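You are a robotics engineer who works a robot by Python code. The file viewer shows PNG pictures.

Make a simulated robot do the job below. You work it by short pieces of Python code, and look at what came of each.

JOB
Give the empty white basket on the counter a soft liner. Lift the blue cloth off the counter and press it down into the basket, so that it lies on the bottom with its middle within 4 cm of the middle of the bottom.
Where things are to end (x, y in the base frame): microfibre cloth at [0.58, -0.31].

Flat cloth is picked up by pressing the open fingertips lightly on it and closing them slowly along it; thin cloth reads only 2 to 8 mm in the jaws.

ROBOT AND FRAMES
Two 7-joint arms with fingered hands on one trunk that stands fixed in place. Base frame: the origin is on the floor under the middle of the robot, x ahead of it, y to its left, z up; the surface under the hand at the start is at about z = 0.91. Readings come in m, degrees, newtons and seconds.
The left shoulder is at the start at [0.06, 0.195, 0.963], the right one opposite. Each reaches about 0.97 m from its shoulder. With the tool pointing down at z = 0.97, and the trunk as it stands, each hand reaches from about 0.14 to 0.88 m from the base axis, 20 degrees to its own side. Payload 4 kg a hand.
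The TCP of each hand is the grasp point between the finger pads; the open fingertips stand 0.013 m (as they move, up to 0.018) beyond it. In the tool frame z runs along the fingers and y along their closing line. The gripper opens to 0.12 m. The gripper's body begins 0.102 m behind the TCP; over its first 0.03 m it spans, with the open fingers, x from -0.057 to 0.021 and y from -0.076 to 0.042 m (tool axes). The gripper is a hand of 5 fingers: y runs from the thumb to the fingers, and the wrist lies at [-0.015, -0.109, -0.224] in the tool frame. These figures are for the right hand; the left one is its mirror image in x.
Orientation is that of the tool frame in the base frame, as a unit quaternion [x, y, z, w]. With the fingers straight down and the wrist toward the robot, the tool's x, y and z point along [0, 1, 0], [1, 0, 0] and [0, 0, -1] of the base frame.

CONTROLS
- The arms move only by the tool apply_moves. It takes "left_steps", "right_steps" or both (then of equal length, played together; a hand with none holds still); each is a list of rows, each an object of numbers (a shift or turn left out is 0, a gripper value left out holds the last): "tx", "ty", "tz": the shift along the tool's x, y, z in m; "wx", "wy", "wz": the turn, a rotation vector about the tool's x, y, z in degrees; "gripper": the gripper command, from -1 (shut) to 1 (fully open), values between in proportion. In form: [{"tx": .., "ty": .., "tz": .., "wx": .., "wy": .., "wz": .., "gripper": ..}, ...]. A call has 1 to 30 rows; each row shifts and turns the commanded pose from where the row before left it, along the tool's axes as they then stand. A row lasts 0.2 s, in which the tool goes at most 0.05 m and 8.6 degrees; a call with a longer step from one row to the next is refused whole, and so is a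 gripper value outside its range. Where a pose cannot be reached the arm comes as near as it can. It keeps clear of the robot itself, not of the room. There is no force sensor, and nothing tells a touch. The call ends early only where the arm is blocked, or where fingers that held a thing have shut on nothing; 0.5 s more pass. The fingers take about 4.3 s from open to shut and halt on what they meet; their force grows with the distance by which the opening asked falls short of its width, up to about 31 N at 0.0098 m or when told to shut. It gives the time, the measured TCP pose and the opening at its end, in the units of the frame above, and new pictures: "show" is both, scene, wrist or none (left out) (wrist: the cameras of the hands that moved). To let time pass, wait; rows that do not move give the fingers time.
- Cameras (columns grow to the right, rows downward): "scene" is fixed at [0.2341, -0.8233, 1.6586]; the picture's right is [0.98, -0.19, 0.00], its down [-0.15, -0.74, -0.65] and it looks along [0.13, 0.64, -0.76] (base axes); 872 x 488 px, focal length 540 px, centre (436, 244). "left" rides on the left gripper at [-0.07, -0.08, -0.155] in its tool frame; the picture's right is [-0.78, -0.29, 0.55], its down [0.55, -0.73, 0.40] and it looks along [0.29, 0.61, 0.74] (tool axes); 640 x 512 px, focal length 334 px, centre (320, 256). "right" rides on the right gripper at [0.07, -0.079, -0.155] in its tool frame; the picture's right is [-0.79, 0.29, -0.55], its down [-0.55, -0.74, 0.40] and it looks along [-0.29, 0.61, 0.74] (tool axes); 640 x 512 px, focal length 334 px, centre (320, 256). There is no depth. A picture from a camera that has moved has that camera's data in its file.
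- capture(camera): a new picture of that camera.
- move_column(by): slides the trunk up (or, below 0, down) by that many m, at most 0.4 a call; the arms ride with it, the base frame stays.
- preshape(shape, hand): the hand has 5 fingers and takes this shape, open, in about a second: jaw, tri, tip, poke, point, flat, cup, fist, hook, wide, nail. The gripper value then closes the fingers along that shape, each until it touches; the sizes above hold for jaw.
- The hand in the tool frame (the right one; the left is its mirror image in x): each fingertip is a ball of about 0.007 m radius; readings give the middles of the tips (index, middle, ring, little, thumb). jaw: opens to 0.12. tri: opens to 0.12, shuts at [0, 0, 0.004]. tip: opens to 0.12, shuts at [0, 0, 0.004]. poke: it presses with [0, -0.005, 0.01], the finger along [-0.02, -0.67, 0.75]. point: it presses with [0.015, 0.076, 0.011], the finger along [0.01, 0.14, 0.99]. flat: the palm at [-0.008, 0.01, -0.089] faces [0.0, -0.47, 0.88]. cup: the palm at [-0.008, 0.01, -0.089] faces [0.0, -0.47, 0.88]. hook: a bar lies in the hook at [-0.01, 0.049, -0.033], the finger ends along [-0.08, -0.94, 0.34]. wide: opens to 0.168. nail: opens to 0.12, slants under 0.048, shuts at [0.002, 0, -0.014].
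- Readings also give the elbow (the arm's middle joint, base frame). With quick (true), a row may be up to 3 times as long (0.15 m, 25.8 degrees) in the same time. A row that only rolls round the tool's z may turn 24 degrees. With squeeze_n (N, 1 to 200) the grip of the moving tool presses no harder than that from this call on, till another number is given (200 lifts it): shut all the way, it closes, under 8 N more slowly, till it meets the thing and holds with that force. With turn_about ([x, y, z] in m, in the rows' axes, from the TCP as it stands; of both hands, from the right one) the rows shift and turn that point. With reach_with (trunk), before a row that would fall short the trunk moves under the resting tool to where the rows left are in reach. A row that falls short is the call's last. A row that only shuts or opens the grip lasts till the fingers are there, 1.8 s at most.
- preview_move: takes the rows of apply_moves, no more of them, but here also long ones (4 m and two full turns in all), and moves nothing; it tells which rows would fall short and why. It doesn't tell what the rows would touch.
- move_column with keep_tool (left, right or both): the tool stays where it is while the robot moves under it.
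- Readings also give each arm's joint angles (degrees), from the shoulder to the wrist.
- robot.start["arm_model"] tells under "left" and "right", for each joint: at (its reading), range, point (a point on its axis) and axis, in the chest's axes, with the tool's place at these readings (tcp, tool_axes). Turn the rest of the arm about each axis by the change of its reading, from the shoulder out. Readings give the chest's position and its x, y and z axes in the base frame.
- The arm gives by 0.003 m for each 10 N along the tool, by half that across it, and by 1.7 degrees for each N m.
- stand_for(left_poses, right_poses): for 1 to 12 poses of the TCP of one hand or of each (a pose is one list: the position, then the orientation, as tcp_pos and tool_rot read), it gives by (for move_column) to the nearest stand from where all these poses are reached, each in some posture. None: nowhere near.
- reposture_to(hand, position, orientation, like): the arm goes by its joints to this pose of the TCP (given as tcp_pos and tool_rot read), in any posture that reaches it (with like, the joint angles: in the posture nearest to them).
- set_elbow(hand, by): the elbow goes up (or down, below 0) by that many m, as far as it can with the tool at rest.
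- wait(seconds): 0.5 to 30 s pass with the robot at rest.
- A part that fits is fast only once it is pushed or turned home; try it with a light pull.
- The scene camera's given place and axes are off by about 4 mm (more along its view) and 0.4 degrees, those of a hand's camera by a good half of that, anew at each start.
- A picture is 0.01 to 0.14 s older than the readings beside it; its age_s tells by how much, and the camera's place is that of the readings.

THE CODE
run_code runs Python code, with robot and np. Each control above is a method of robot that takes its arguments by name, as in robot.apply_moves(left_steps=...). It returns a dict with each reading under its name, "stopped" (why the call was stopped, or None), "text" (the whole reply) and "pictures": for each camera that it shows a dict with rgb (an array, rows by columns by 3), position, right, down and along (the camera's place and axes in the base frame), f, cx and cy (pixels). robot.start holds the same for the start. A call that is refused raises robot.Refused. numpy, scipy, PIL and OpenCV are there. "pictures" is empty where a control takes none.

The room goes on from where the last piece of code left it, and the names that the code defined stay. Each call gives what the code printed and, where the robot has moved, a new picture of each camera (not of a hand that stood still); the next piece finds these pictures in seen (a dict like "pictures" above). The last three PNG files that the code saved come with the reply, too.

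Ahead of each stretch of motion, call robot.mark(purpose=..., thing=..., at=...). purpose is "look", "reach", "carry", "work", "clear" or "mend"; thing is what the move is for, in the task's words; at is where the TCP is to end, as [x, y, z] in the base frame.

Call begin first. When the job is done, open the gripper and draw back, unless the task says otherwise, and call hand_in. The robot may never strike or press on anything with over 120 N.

Request:
begin()

```text
The code runs in /workdir/runs/start0.
t: 0.0
left_tcp_pos: [0.4864, -0.0451, 1.1747]
left_tool_rot: [0.707, 0.707, 0.0, 0.0]
left_finger_gap: 0.1197
left_shape: jaw
left_fingertips: [[-0.006, 0.0672, 0.0049], [0.0109, 0.0667, 0.0052], [0.0276, 0.0684, -0.0002], [0.0429, 0.0695, -0.0181], [-0.0003, -0.067, 0.003]]
left_joint angles: [-17.2, 17.7, 34.5, 73.5, 129.9, -81.2, -134.0]
left_elbow: [0.1854, 0.2469, 1.2894]
right_tcp_pos: [0.2935, -0.4395, 1.0737]
right_tool_rot: [0.707, 0.707, 0.0, 0.0]
right_finger_gap: 0.1196
right_shape: jaw
right_fingertips: [[0.0052, 0.0677, 0.0048], [-0.0111, 0.0669, 0.0049], [-0.0282, 0.0676, -0.0004], [-0.0433, 0.0687, -0.0175], [-0.0003, -0.067, 0.0016]]
right_joint angles: [25.9, -35.9, 0.6, 116.3, 1.0, 58.3, -32.2]
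right_elbow: [-0.0965, -0.2258, 1.2781]
trunk travel left (down, up): [-0.385, 0.205]
chest position: [0.0002, -0.0014, 0.9631]
chest axes: [[1.0, 0.0004, -0.0006], [-0.0004, 1.0, 0.0007], [0.0006, -0.0007, 1.0]]
at 0 s; pictures: scene, right, left
```

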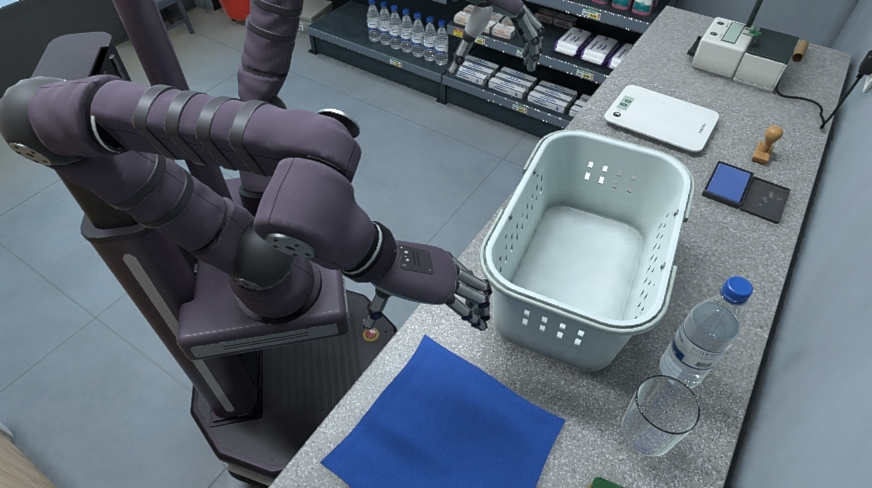

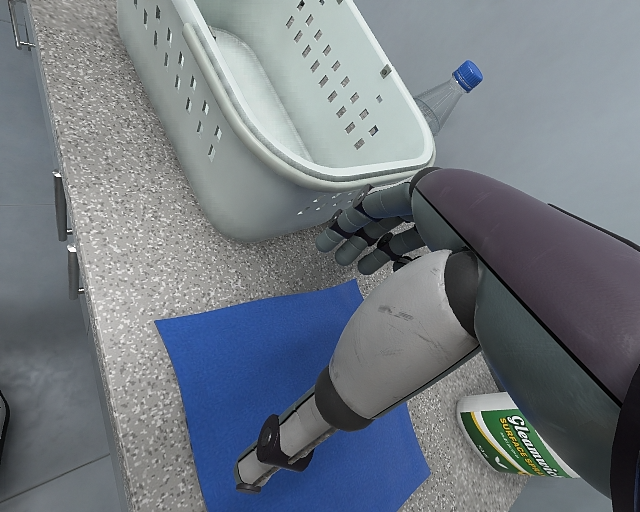

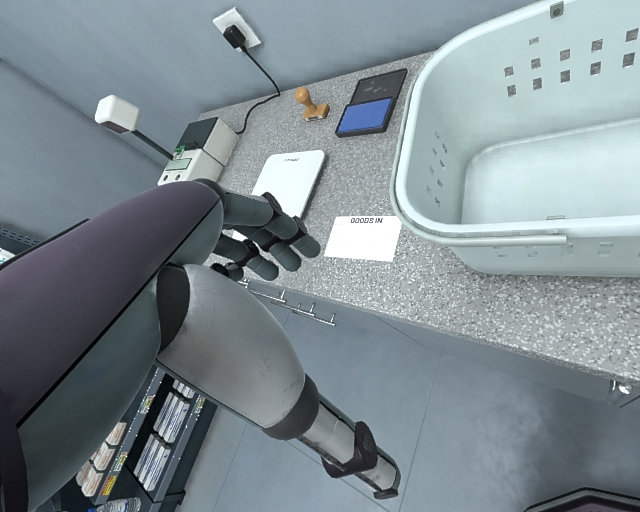

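```python
from PIL import Image
S=robot.start
print(S.keys())
for k,p in S['pictures'].items():
    print(k,{a:b for a,b in p.items() if a!='rgb'})
    Image.fromarray(p['rgb']).resize((p['rgb'].shape[1]*2,p['rgb'].shape[0]*2),Image.LANCZOS).save(f'{k}0.png')
print(S['arm_model'])
```

```text
dict_keys(['stopped', 'text', 't', 'left_tcp_pos', 'left_tool_rot', 'left_finger_gap', 'left_shape', 'left_fingertips', 'left_joint angles', 'left_elbow', 'right_tcp_pos', 'right_tool_rot', 'right_finger_gap', 'right_shape', 'right_fingertips', 'right_joint angles', 'right_elbow', 'trunk travel left (down, up)', 'chest position', 'chest axes', 'pictures', 'arm_model'])
scene {'position': array([ 0.2341, -0.8233,  1.6586]), 'right': array([ 0.981 , -0.1941,  0.    ]), 'down': array([-0.1472, -0.7443, -0.6514]), 'along': array([ 0.1264,  0.639 , -0.7588]), 'f': 540.4, 'cx': 436.0, 'cy': 244.0, 'age_s': 0.085}
right {'position': array([ 0.2138, -0.3685,  1.2274]), 'right': array([ 0.2921, -0.7847,  0.5468]), 'down': array([-0.734 , -0.5505, -0.3978]), 'along': array([ 0.6132, -0.2851, -0.7368]), 'f': 333.8, 'cx': 320.0, 'cy': 256.0, 'age_s': 0.083}
left {'position': array([ 0.4078, -0.116 ,  1.3293]), 'right': array([-0.29  , -0.7848, -0.5476]), 'down': array([-0.7365,  0.5485, -0.396 ]), 'along': array([ 0.6112,  0.2885, -0.737 ]), 'f': 333.8, 'cx': 320.0, 'cy': 256.0, 'age_s': 0.079}
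{'left': {'at': [-17.25, 17.7, 34.52, 73.53, 129.88, -81.24, -133.97], 'range': [[-129.0, 129.0], [-84.0, 118.0], [-147.0, 147.0], [2.0, 147.0], [-164.0, 164.0], [-115.0, 115.0], [-172.0, 172.0]], 'point': [[0.0595, 0.1382, -0.1559], [0.0594, 0.1953, 0.0002], [0.09, 0.2209, 0.098], [0.1834, 0.2501, 0.3275], [0.2601, 0.1871, 0.3937], [0.3767, -0.0289, 0.4359], [0.4189, -0.0289, 0.38]], 'axis': [[-0.0006, 0.3435, 0.9392], [0.2967, 0.8969, -0.3279], [-0.2898, -0.2426, -0.9258], [0.7602, 0.5294, -0.3767], [-0.6399, 0.7108, -0.2922], [-0.5742, -0.6949, -0.433], [-0.6023, 0.0002, 0.7983]], 'slides': [False, False, False, False, False, False, False], 'tcp': [0.4855, -0.044, 0.2123], 'tool_axes': [[-0.0005, 1.0, -0.0007], [1.0, 0.0005, 0.0006], [0.0006, -0.0007, -1.0]]}, 'right': {'at': [25.85, -35.91, 0.61, 116.26, 1.03, 58.29, -32.23], 'range': [[-129.0, 129.0], [-84.0, 118.0], [-147.0, 147.0], [2.0, 147.0], [-164.0, 164.0], [-115.0, 115.0], [-172.0, 172.0]], 'point': [[0.0595, -0.1371, -0.1557], [0.0594, -0.194, 0.0005], [0.0036, -0.1979, 0.0901], [-0.0991, -0.2267, 0.3156], [-0.0039, -0.288, 0.3531], [0.1829, -0.4519, 0.3356], [0.2251, -0.4519, 0.2798]], 'axis': [[0.0006, 0.3423, -0.9396], [0.4359, 0.8456, 0.3083], [-0.5284, -0.0368, 0.8482], [0.4281, 0.8512, 0.3036], [0.8913, -0.4532, 0.014], [0.4253, 0.8463, 0.3207], [0.6022, -0.0001, -0.7984]], 'slides': [False, False, False, False, False, False, False], 'tcp': [0.2916, -0.4369, 0.112], 'tool_axes': [[-0.0005, 1.0, -0.0005], [1.0, 0.0005, 0.0005], [0.0005, -0.0005, -1.0]]}}
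at 0 s; pictures: scene0.png, right0.png, left0.png
```

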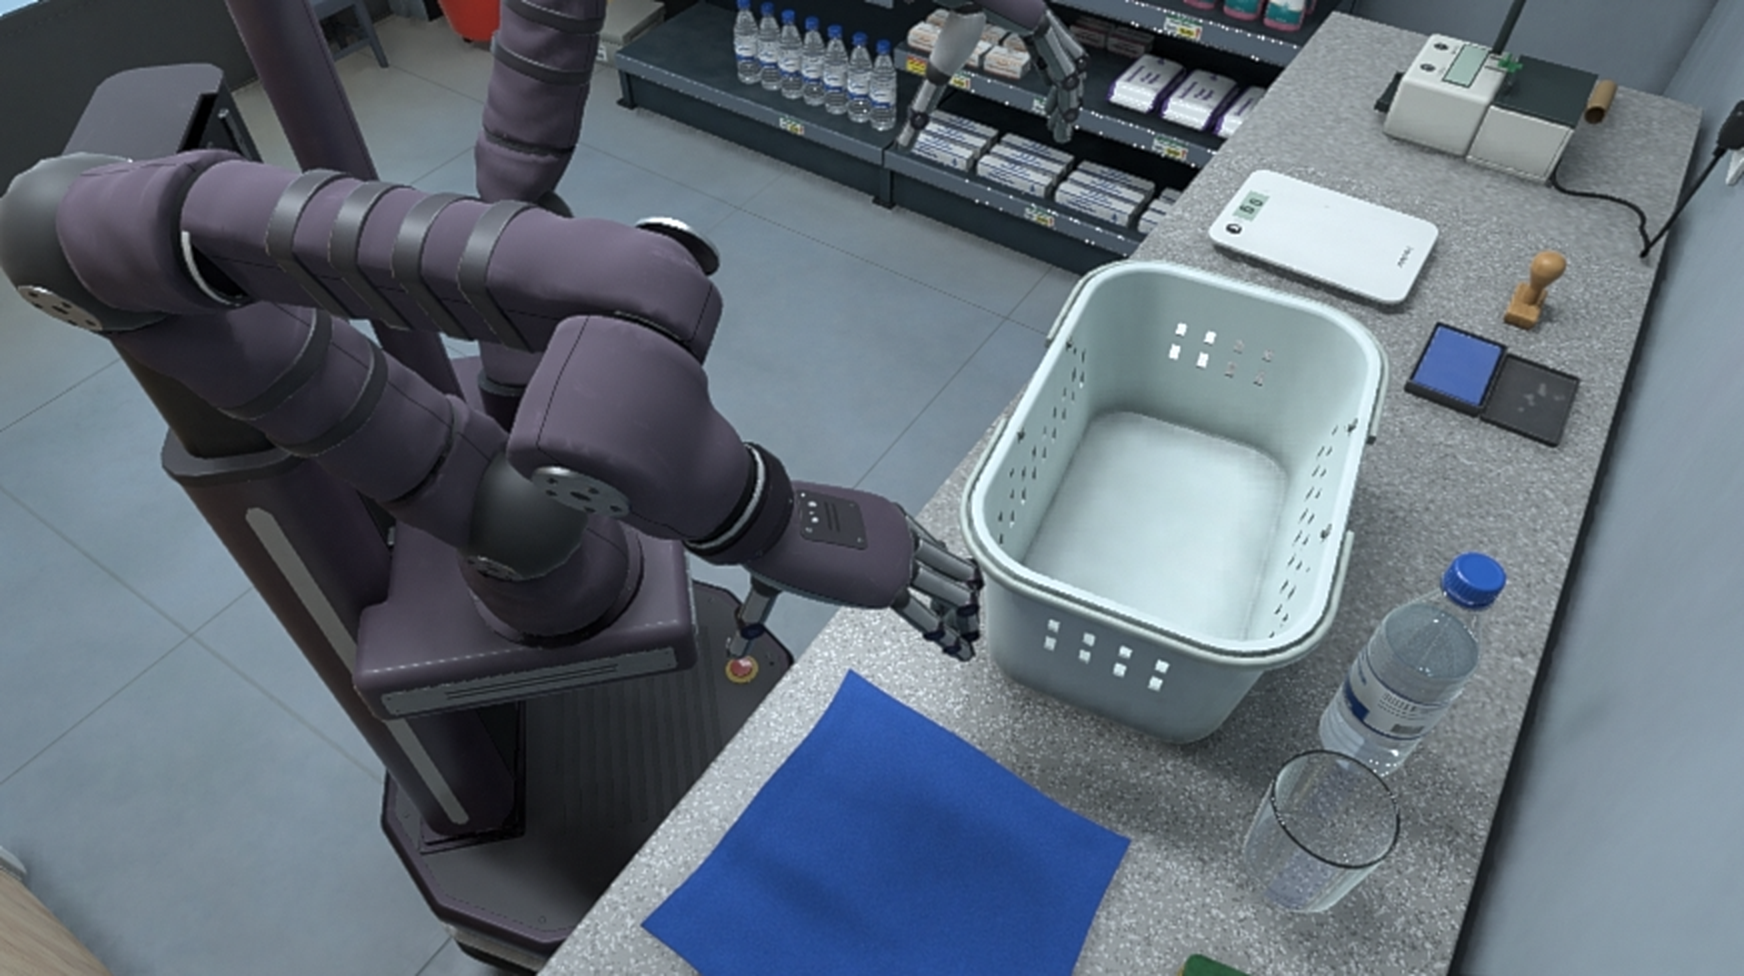

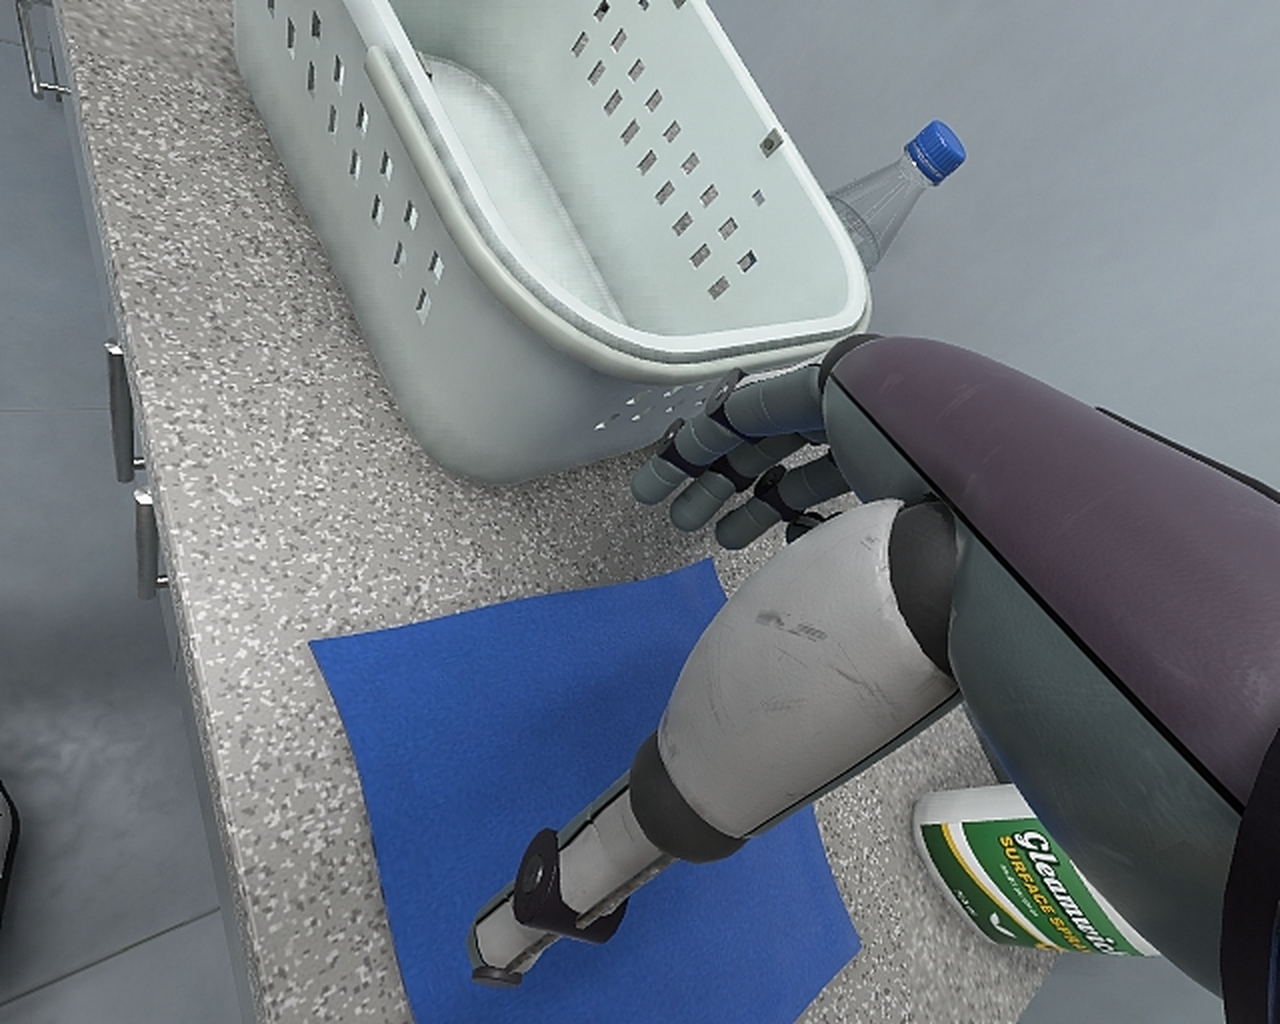

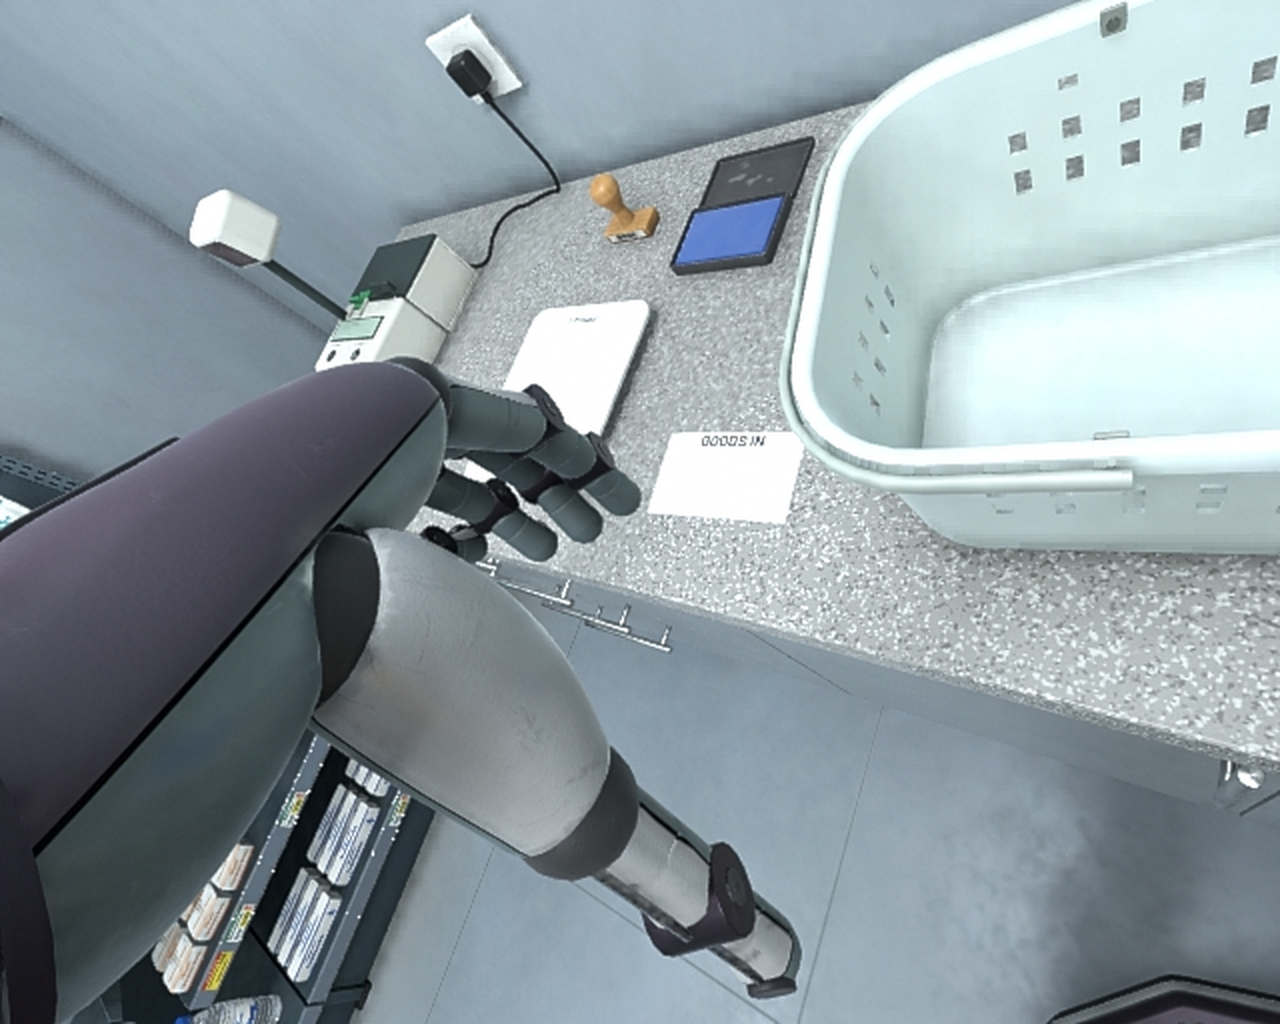

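```python
from scipy.spatial.transform import Rotation as R
np.set_printoptions(precision=4,suppress=True)
P0=S['pictures']
def ray(p,u,v):
    d=p['along']+p['right']*(u-p['cx'])/p['f']+p['down']*(v-p['cy'])/p['f']
    return np.array(p['position']),d/np.linalg.norm(d)
def onz(p,u,v,z):
    o,d=ray(p,u,v); return o+d*(z-o[2])/d[2]
def tri(*obs):
    A=np.zeros((3,3));b=np.zeros(3);rs=[]
    for p,u,v in obs:
        o,d=ray(p,u,v);M=np.eye(3)-np.outer(d,d);A+=M;b+=M@o;rs.append((o,M))
    x=np.linalg.solve(A,b)
    return x,[round(float(np.linalg.norm(M@(x-o))),4) for o,M in rs]
def proj(p,X):
    d=np.asarray(X)-p['position'];z=d@p['along']
    return np.stack([p['cx']+p['f']*(d@p['right'])/z,p['cy']+p['f']*(d@p['down'])/z],-1)
sc,ri,le=P0['scene'],P0['right'],P0['left']
print('cloth A',tri((sc,850/2,670/2),(ri,310/2,641/2)))
print('cloth B',tri((sc,1131/2,841/2),(ri,712/2,558/2)))
for z in (0.91,):
  print([onz(sc,u/2,v/2,z) for u,v in [(850,670),(1131,841),(642,925)]])
  print([onz(ri,u/2,v/2,z) for u,v in [(310,641),(712,558),(861,945)]])
print('pivot far right',tri((sc,1326/2,533/2),(ri,771/2,143/2)))
print('pivot far left',tri((sc,1352/2,427/2),(le,1113/2,20/2)))
print('cap',tri((sc,1474/2,578/2),(ri,936/2,150/2)))
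print('stamp',tri((sc,1548/2,266/2),(le,604/2,189/2)))
print('inkpad',tri((sc,1579/2,376/2),(le,814/2,138/2)))
print('bottom',[onz(sc,u/2,v/2,0.915) for u,v in [(1100,415),(1130,410),(1260,450),(1285,480),(1245,635),(1025,555)]])
```

```text
cloth A (array([ 0.3085, -0.3707,  0.902 ]), [0.0035, 0.0035])
cloth B (array([ 0.4781, -0.5525,  0.91  ]), [0.0027, 0.0027])
[array([ 0.3045, -0.3771,  0.91  ]), array([ 0.4756, -0.5541,  0.91  ]), array([ 0.1302, -0.5455,  0.91  ])]
[array([ 0.3095, -0.3696,  0.91  ]), array([ 0.4812, -0.552 ,  0.91  ]), array([ 0.305 , -0.7203,  0.91  ])]
pivot far right (array([ 0.6382, -0.423 ,  1.0643]), [0.002, 0.002])
pivot far left (array([ 0.7082, -0.3303,  1.0623]), [0.0024, 0.0024])
cap (array([ 0.6795, -0.5064,  1.1123]), [0.0018, 0.0018])
stamp (array([ 1.0984, -0.0712,  0.9624]), [0.0043, 0.0043])
inkpad (array([ 0.9917, -0.2459,  0.9557]), [0.0262, 0.0262])
bottom [array([ 0.5912, -0.1489,  0.915 ]), array([ 0.6219, -0.148 ,  0.915 ]), array([ 0.7229, -0.2216,  0.915 ]), array([ 0.7295, -0.2608,  0.915 ]), array([ 0.6245, -0.4102,  0.915 ]), array([ 0.4724, -0.2972,  0.915 ])]
at 0 s; pictures: none, as the robot has not moved
```

```python
import cv2
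def ortho(p,z,x0=0.05,x1=0.85,y0=-0.8,y1=0.0,s=1000):
    xs=np.arange(x0,x1,1/s);ys=np.arange(y1,y0,-1/s)
    X,Y=np.meshgrid(xs,ys);Q=np.stack([X,Y,np.full_like(X,z)],-1)
    uv=proj(p,Q).astype(np.float32)
    uv[((Q-p['position'])@p['along'])<0.01]=-10
    im=cv2.remap(np.ascontiguousarray(p['rgb']),uv[...,0]-.5,uv[...,1]-.5,cv2.INTER_CUBIC)
    for x in np.arange(np.ceil(x0*10)/10,x1,0.1):
        c=int((x-x0)*s);cv2.line(im,(c,0),(c,im.shape[0]),(255,255,0),1);cv2.putText(im,f'{x:.1f}',(c+2,12),0,.45,(255,0,0),1)
    for y in np.arange(np.ceil(y0*10)/10,y1,0.1):
        r=int((y1-y)*s);cv2.line(im,(0,r),(im.shape[1],r),(255,255,0),1);cv2.putText(im,f'{y:.1f}',(2,r-2),0,.45,(255,0,0),1)
    return im
Image.fromarray(np.hstack([ortho(sc,0.912),ortho(sc,1.075)])).save('o1.png')
Image.fromarray(np.hstack([ortho(ri,0.912),ortho(ri,1.075)])).save('o2.png')
Image.fromarray(np.hstack([ortho(le,0.912),ortho(le,1.075)])).save('o3.png')
```

```text
at 0 s; pictures: o1.png, o2.png, o3.png
```

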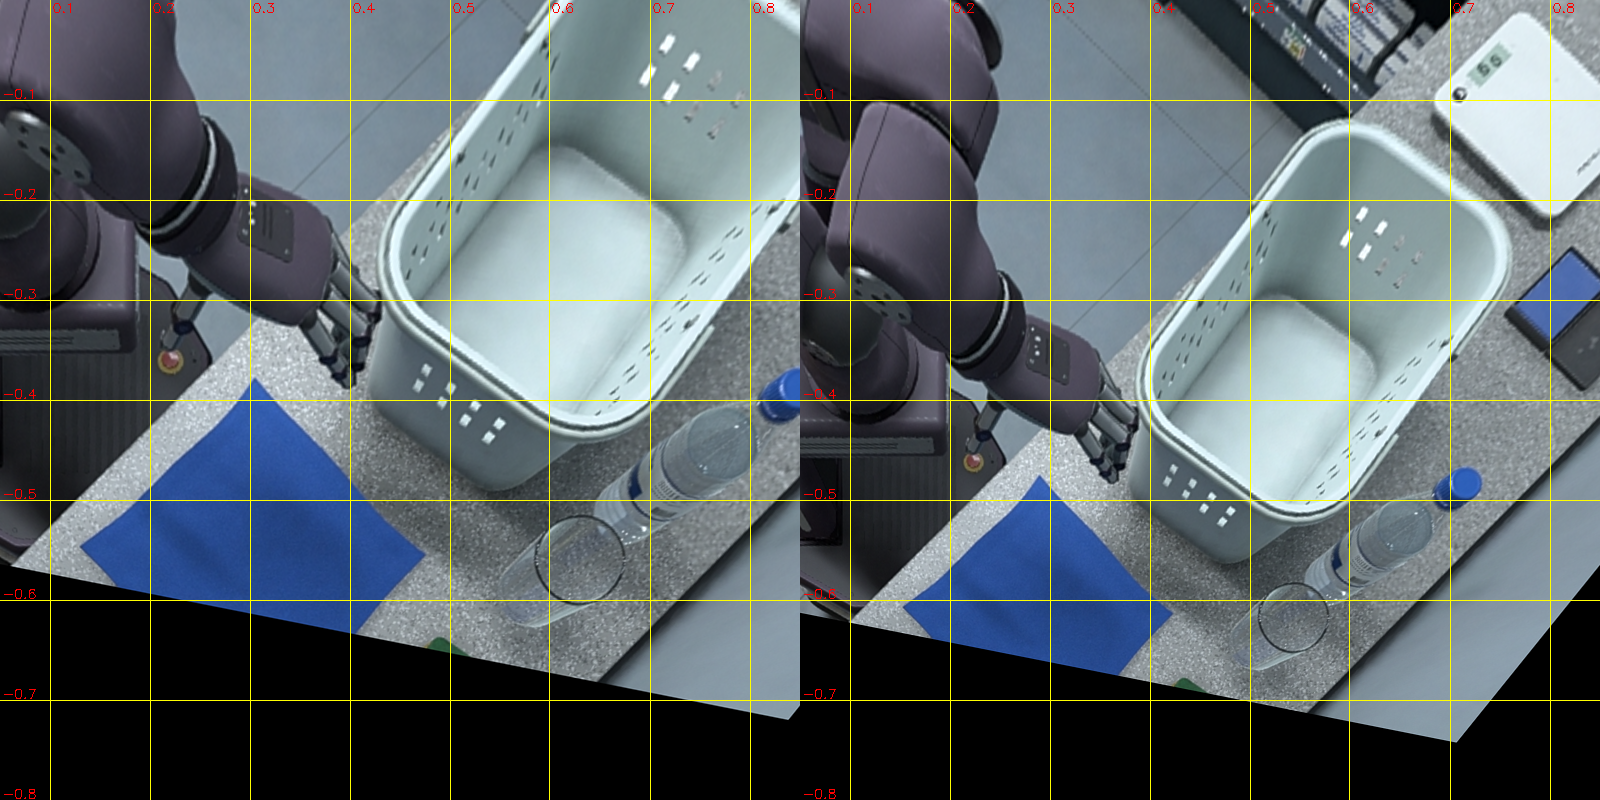

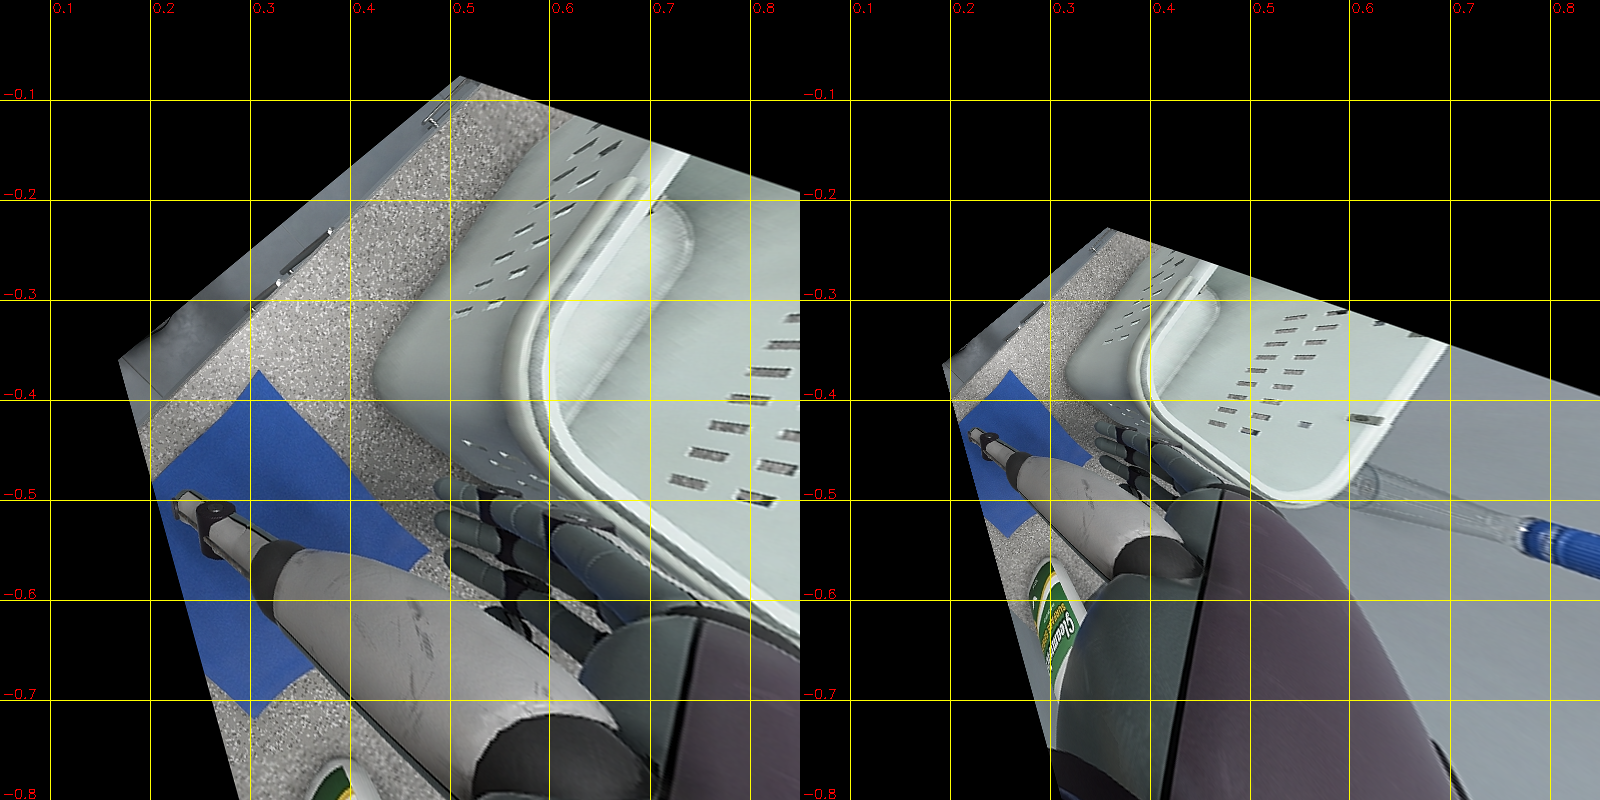

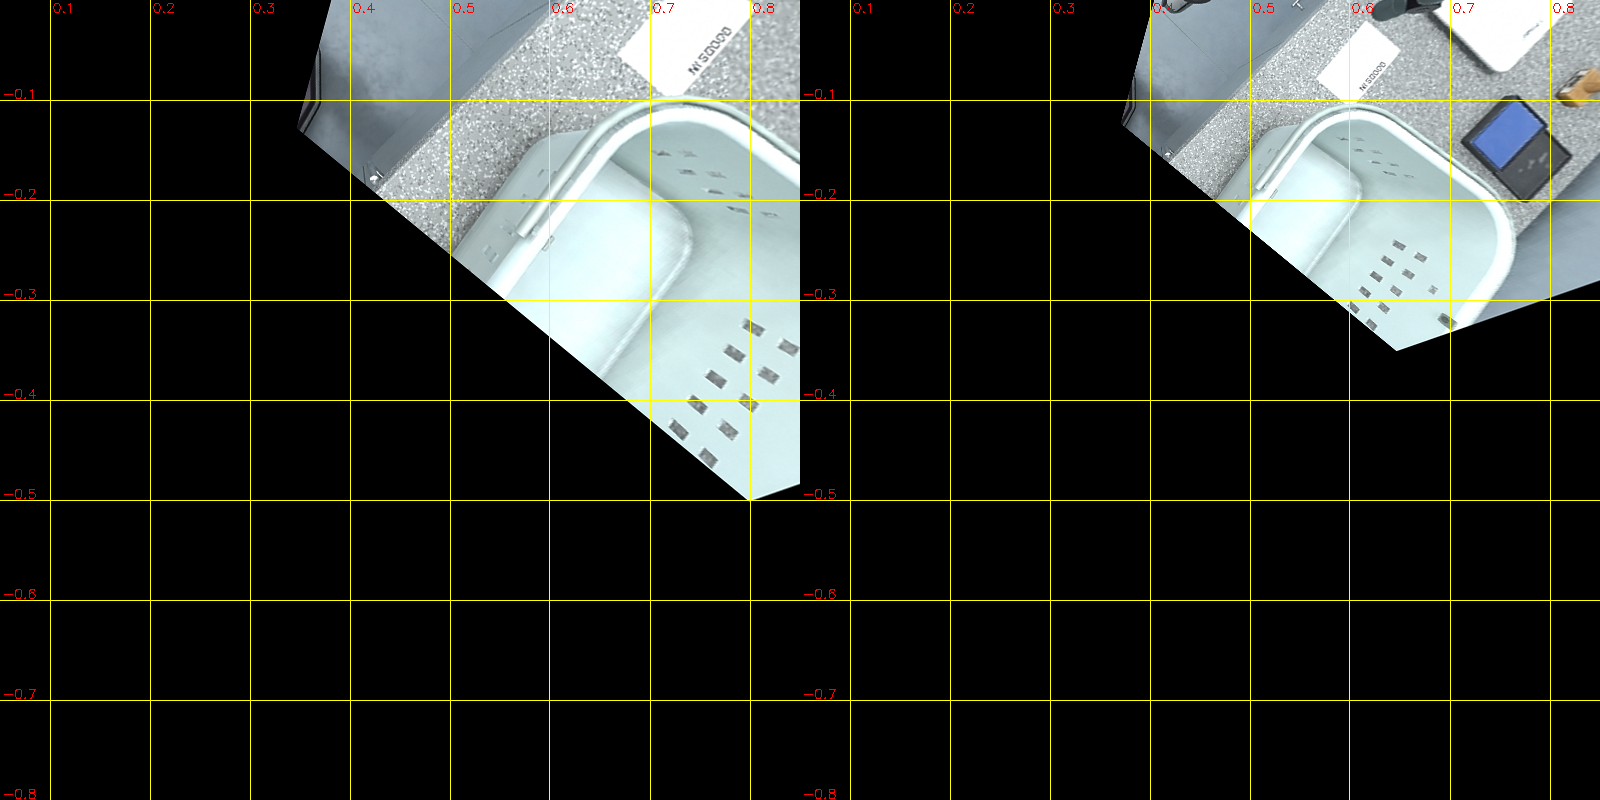

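```python
BC=np.array([0.578,-0.313]);BA=np.radians(53.5)
U=np.array([np.cos(BA),np.sin(BA)]);V=np.array([-U[1],U[0]])
def rrect(a,b,r,z):
    pts=[]
    for (su,sv,a0) in [(1,1,0),(-1,1,90),(-1,-1,180),(1,-1,270)]:
        for t in np.radians(np.linspace(a0,a0+90,10)):
            q=BC+U*(su*(a-r)+r*np.cos(t))+V*(sv*(b-r)+r*np.sin(t));pts.append([*q,z])
    return np.array(pts)
def draw(p,curves,k=2):
    im=cv2.resize(np.ascontiguousarray(p['rgb']),None,fx=k,fy=k,interpolation=cv2.INTER_CUBIC)
    for c,col in curves:
        cv2.polylines(im,[np.round(proj(p,c)*k).astype(np.int32)],True,col,1,cv2.LINE_AA)
    return im
cur=[(rrect(0.175,0.113,0.05,1.072),(255,0,0)),(rrect(0.195,0.133,0.07,1.06),(255,160,0)),(rrect(0.155,0.095,0.04,0.915),(0,160,0))]
for n,p in P0.items(): Image.fromarray(draw(p,cur)).save(f'm_{n}.png')

def Rot(yaw,pitch=0):
    return R.from_euler('z',yaw,degrees=True)*R.from_quat([2**-.5,2**-.5,0,0])*R.from_euler('x',pitch,degrees=True)
def rows_from(p0,r0,poses):
    rows=[];p=np.array(p0,float);r=r0
    for q,rr,g in poses:
        t=r.inv().apply(np.array(q)-p);w=(r.inv()*rr).as_rotvec(degrees=True)
        d=dict(tx=t[0],ty=t[1],tz=t[2],wx=w[0],wy=w[1],wz=w[2]);d={k:float(v) for k,v in d.items()}
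        if g is not None:d['gripper']=float(g)
        rows.append(d);p=np.array(q,float);r=rr
    return rows
cp=np.array(S['right_tcp_pos']);cr=R.from_quat(S['right_tool_rot'])
pl=[([0.359,-0.496,0.97],Rot(44),None),([0.359,-0.496,0.92],Rot(44),None),([0.33,-0.52,1.31],Rot(44),None),([*(BC-0.08*U),1.31],Rot(53.5),None),([*(BC-0.08*U),1.12],Rot(53.5),None),([*(BC+0.08*U),0.93],Rot(53.5),None)]
print(robot.preview_move(right_steps=rows_from(cp,cr,pl))['text'])
```

```text
right hand would fall short: row 3, 4, 5 (row 3: joint 6 at its end (1 is at the shoulder); short by 0.05 m and 1.0 degrees; another posture of the arm reaches the last pose; with reach_with the robot looks for a place from which the rows are in reach)
right fingertips at the last pose, as now bent (base frame): [[0.659, -0.189, 0.926], [0.673, -0.199, 0.926], [0.687, -0.209, 0.931], [0.7, -0.217, 0.949], [0.584, -0.3, 0.929]]
at 0 s; pictures: scene, m_scene.png, m_right.png, m_left.png
```

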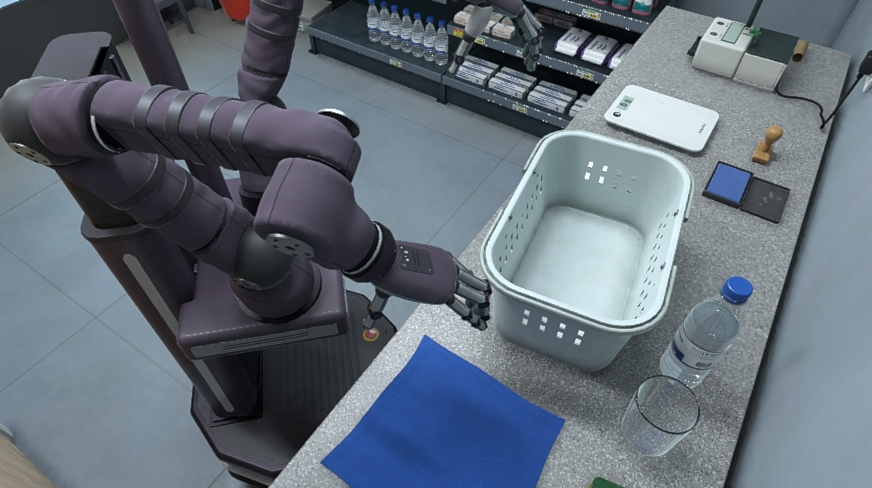

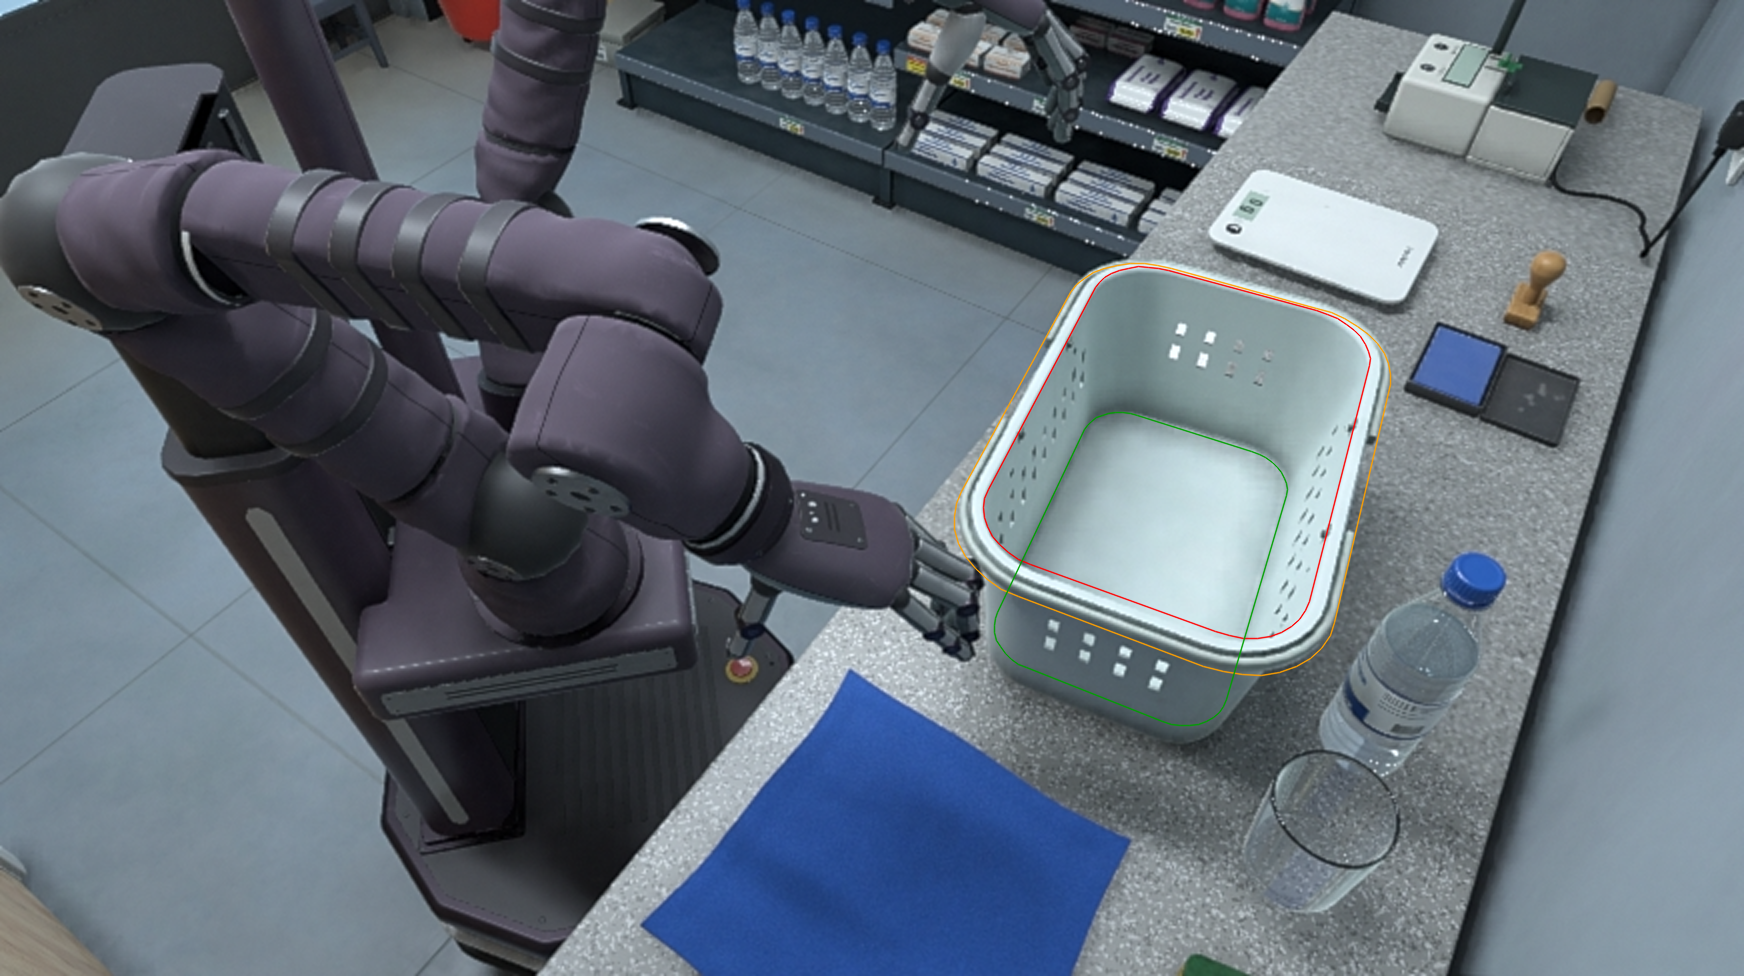

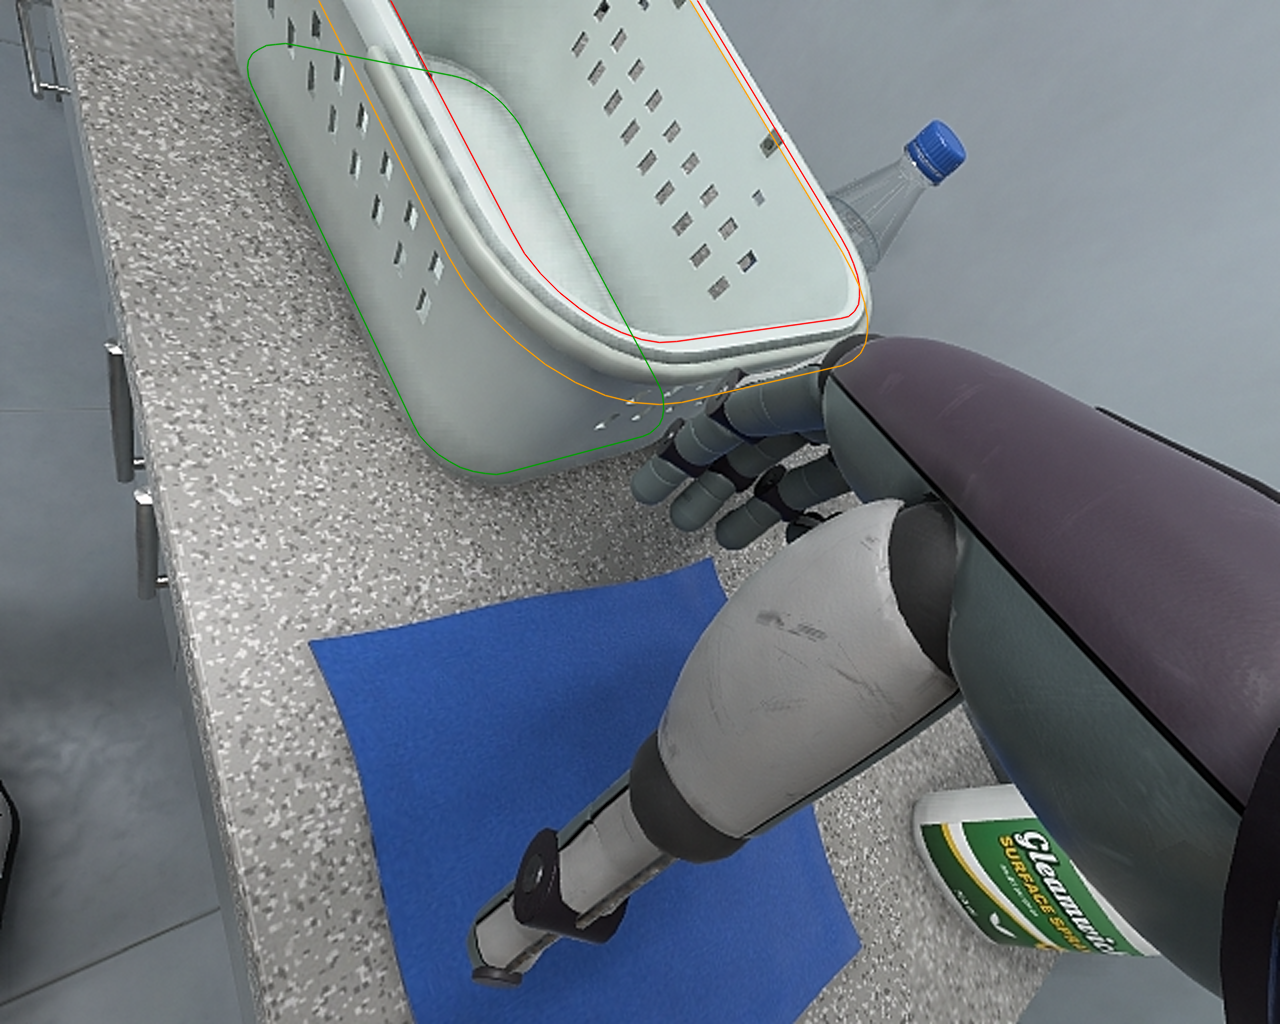

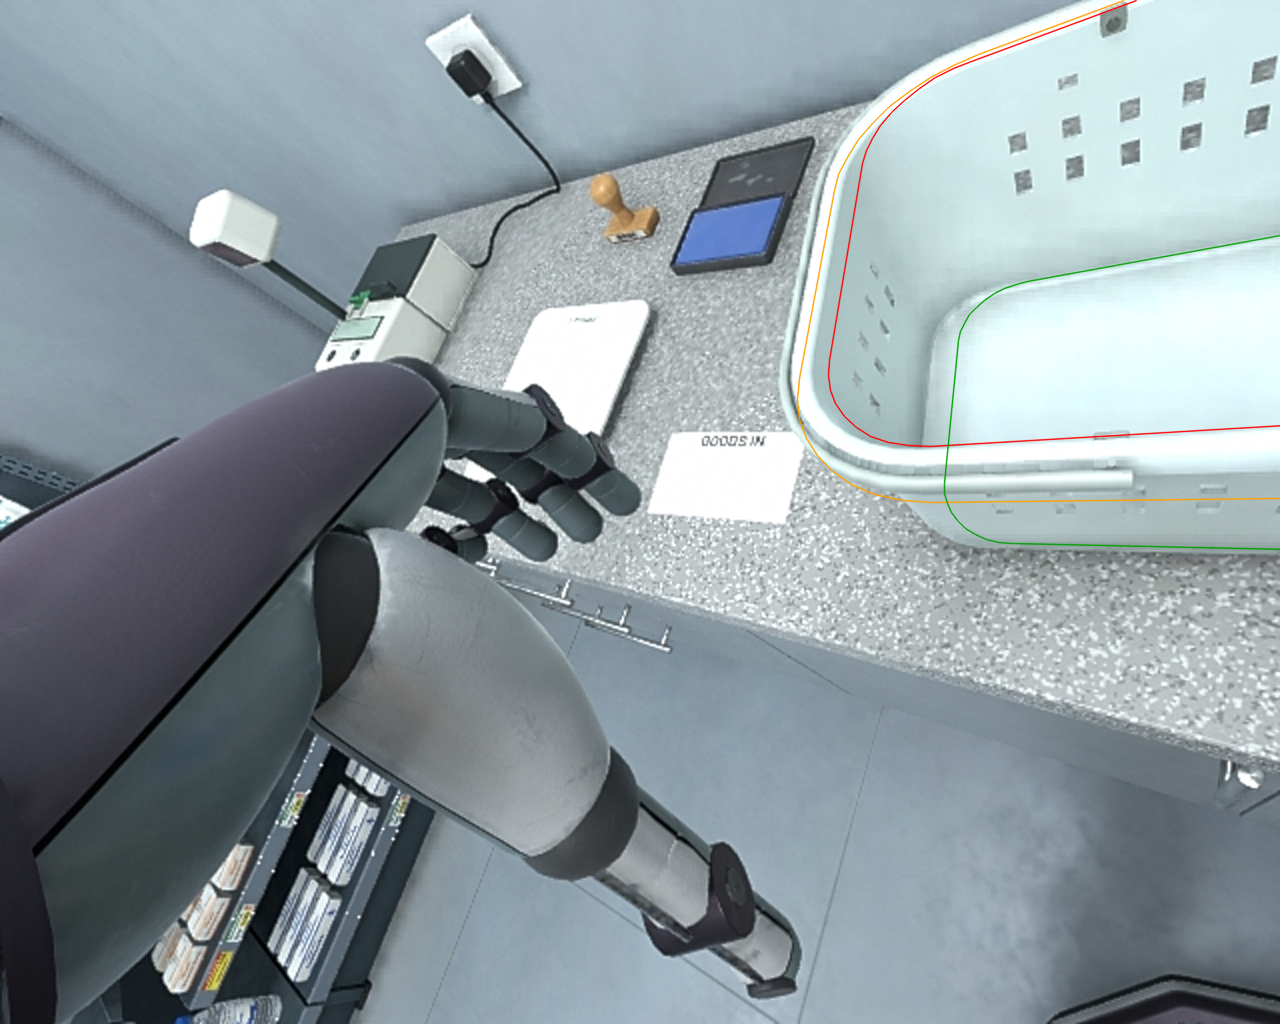

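```python
BC=np.array([0.58,-0.311])
def pose(q,r): return [float(x) for x in q]+[float(x) for x in r.as_quat()]
print(robot.stand_for(right_poses=[pose(q,r) for q,r,g in pl])['text'])
print(Rot(0,-20).apply([0,0,1]))
def RotT(yaw,pitch=0,roll=0): return Rot(yaw,pitch)*R.from_euler('y',roll,degrees=True)
for pitch,roll in [(-20,0),(-35,0),(0,-20),(-20,-20),(-15,-30)]:
    pl=[([0.359,-0.496,0.97],Rot(44),None),([0.359,-0.496,0.92],Rot(44),None),([0.33,-0.52,1.12],RotT(44,pitch/2,roll/2),None),([0.36,-0.50,1.31],RotT(44,pitch,roll),None),([*(BC-0.08*U),1.31],RotT(53.5,pitch,roll),None),([*(BC-0.08*U),1.12],RotT(53.5,pitch/2,roll/2),None),([*(BC+0.08*U),0.93],Rot(53.5),None)]
    print(pitch,roll,robot.preview_move(right_steps=rows_from(cp,cr,pl))['text'].split('\n')[0])
```

```text
by: 0.2
[ 0.342   0.     -0.9397]
-20 0 every row is in reach
-35 0 every row is in reach
0 -20 every row is in reach
-20 -20 every row is in reach
-15 -30 every row is in reach
at 0 s; pictures: scene
```

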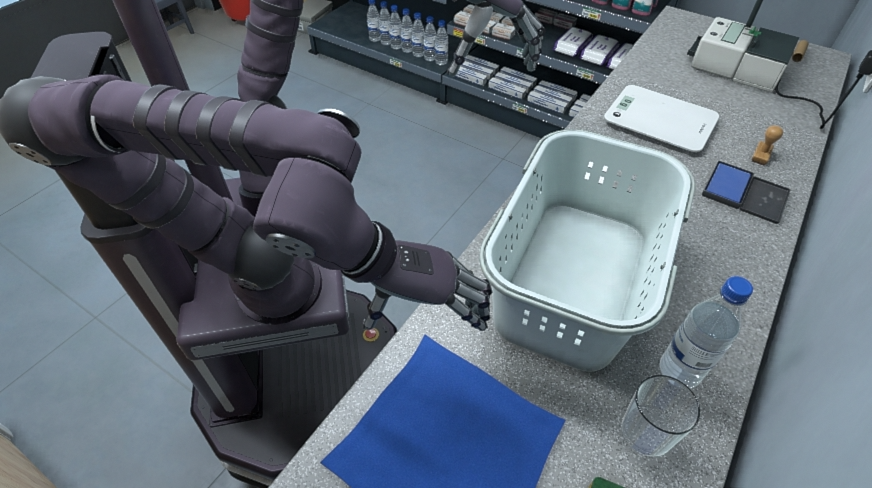

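```python
from scipy.spatial.transform import Slerp
def gv(gap): return gap/0.06-1
def go(poses,**k):
    global cp,cr,last
    last=robot.apply_moves(right_steps=rows_from(cp,cr,poses),**k)
    cp=np.array(poses[-1][0],float);cr=poses[-1][1]
    print(last['stopped'],'cmd',cp)
    print('\n'.join(l for l in last['text'].split('\n') if not l.startswith('left_')))
    return last
CC=np.array([0.305,-0.548]);N=np.array([np.cos(np.radians(44)),np.sin(np.radians(44))])
G=CC+0.058*N
tgt=np.array([*G,0.96])
poses=[]
n=10
for i in range(1,n+1):
    t=i/n;s=t*t*(3-2*t)
    q=cp+(tgt-cp)*s-np.array([*U,0])*0.015*np.sin(np.pi*s)
    poses.append((q,Rot(44*s),gv(0.12-0.05*min(1,t*1.1))))
robot.mark(purpose='reach',thing='blue cloth',at=[float(G[0]),float(G[1]),0.925])
go(poses,show='none');
```

```text
None cmd [ 0.3467 -0.5077  0.96  ]
t: 3.4
right_tcp_pos: [0.3463, -0.5047, 0.9617]
right_tool_rot: [0.394, 0.919, 0.001, -0.002]
right_finger_gap: 0.0703
right_shape: jaw
right_fingertips: [[0.006, 0.0417, 0.0038], [-0.011, 0.0417, 0.0048], [-0.0269, 0.0423, -0.0004], [-0.0418, 0.0462, -0.0144], [0.0005, -0.0433, 0.004]]
right_joint angles: [-0.1, -7.8, -39.5, 99.3, 17.6, 71.7, -91.5]
right_elbow: [0.0401, -0.3392, 1.2874]
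right joints allow a turn about the tool's z of: [200.0, -100.0]
trunk travel left (down, up): [-0.385, 0.205]
chest position: [0.0006, -0.0017, 0.9631]
chest axes: [[1.0, 0.0, -0.001], [0.0, 1.0, 0.0011], [0.001, -0.0011, 1.0]]
at 3 s; pictures: scene, right
```

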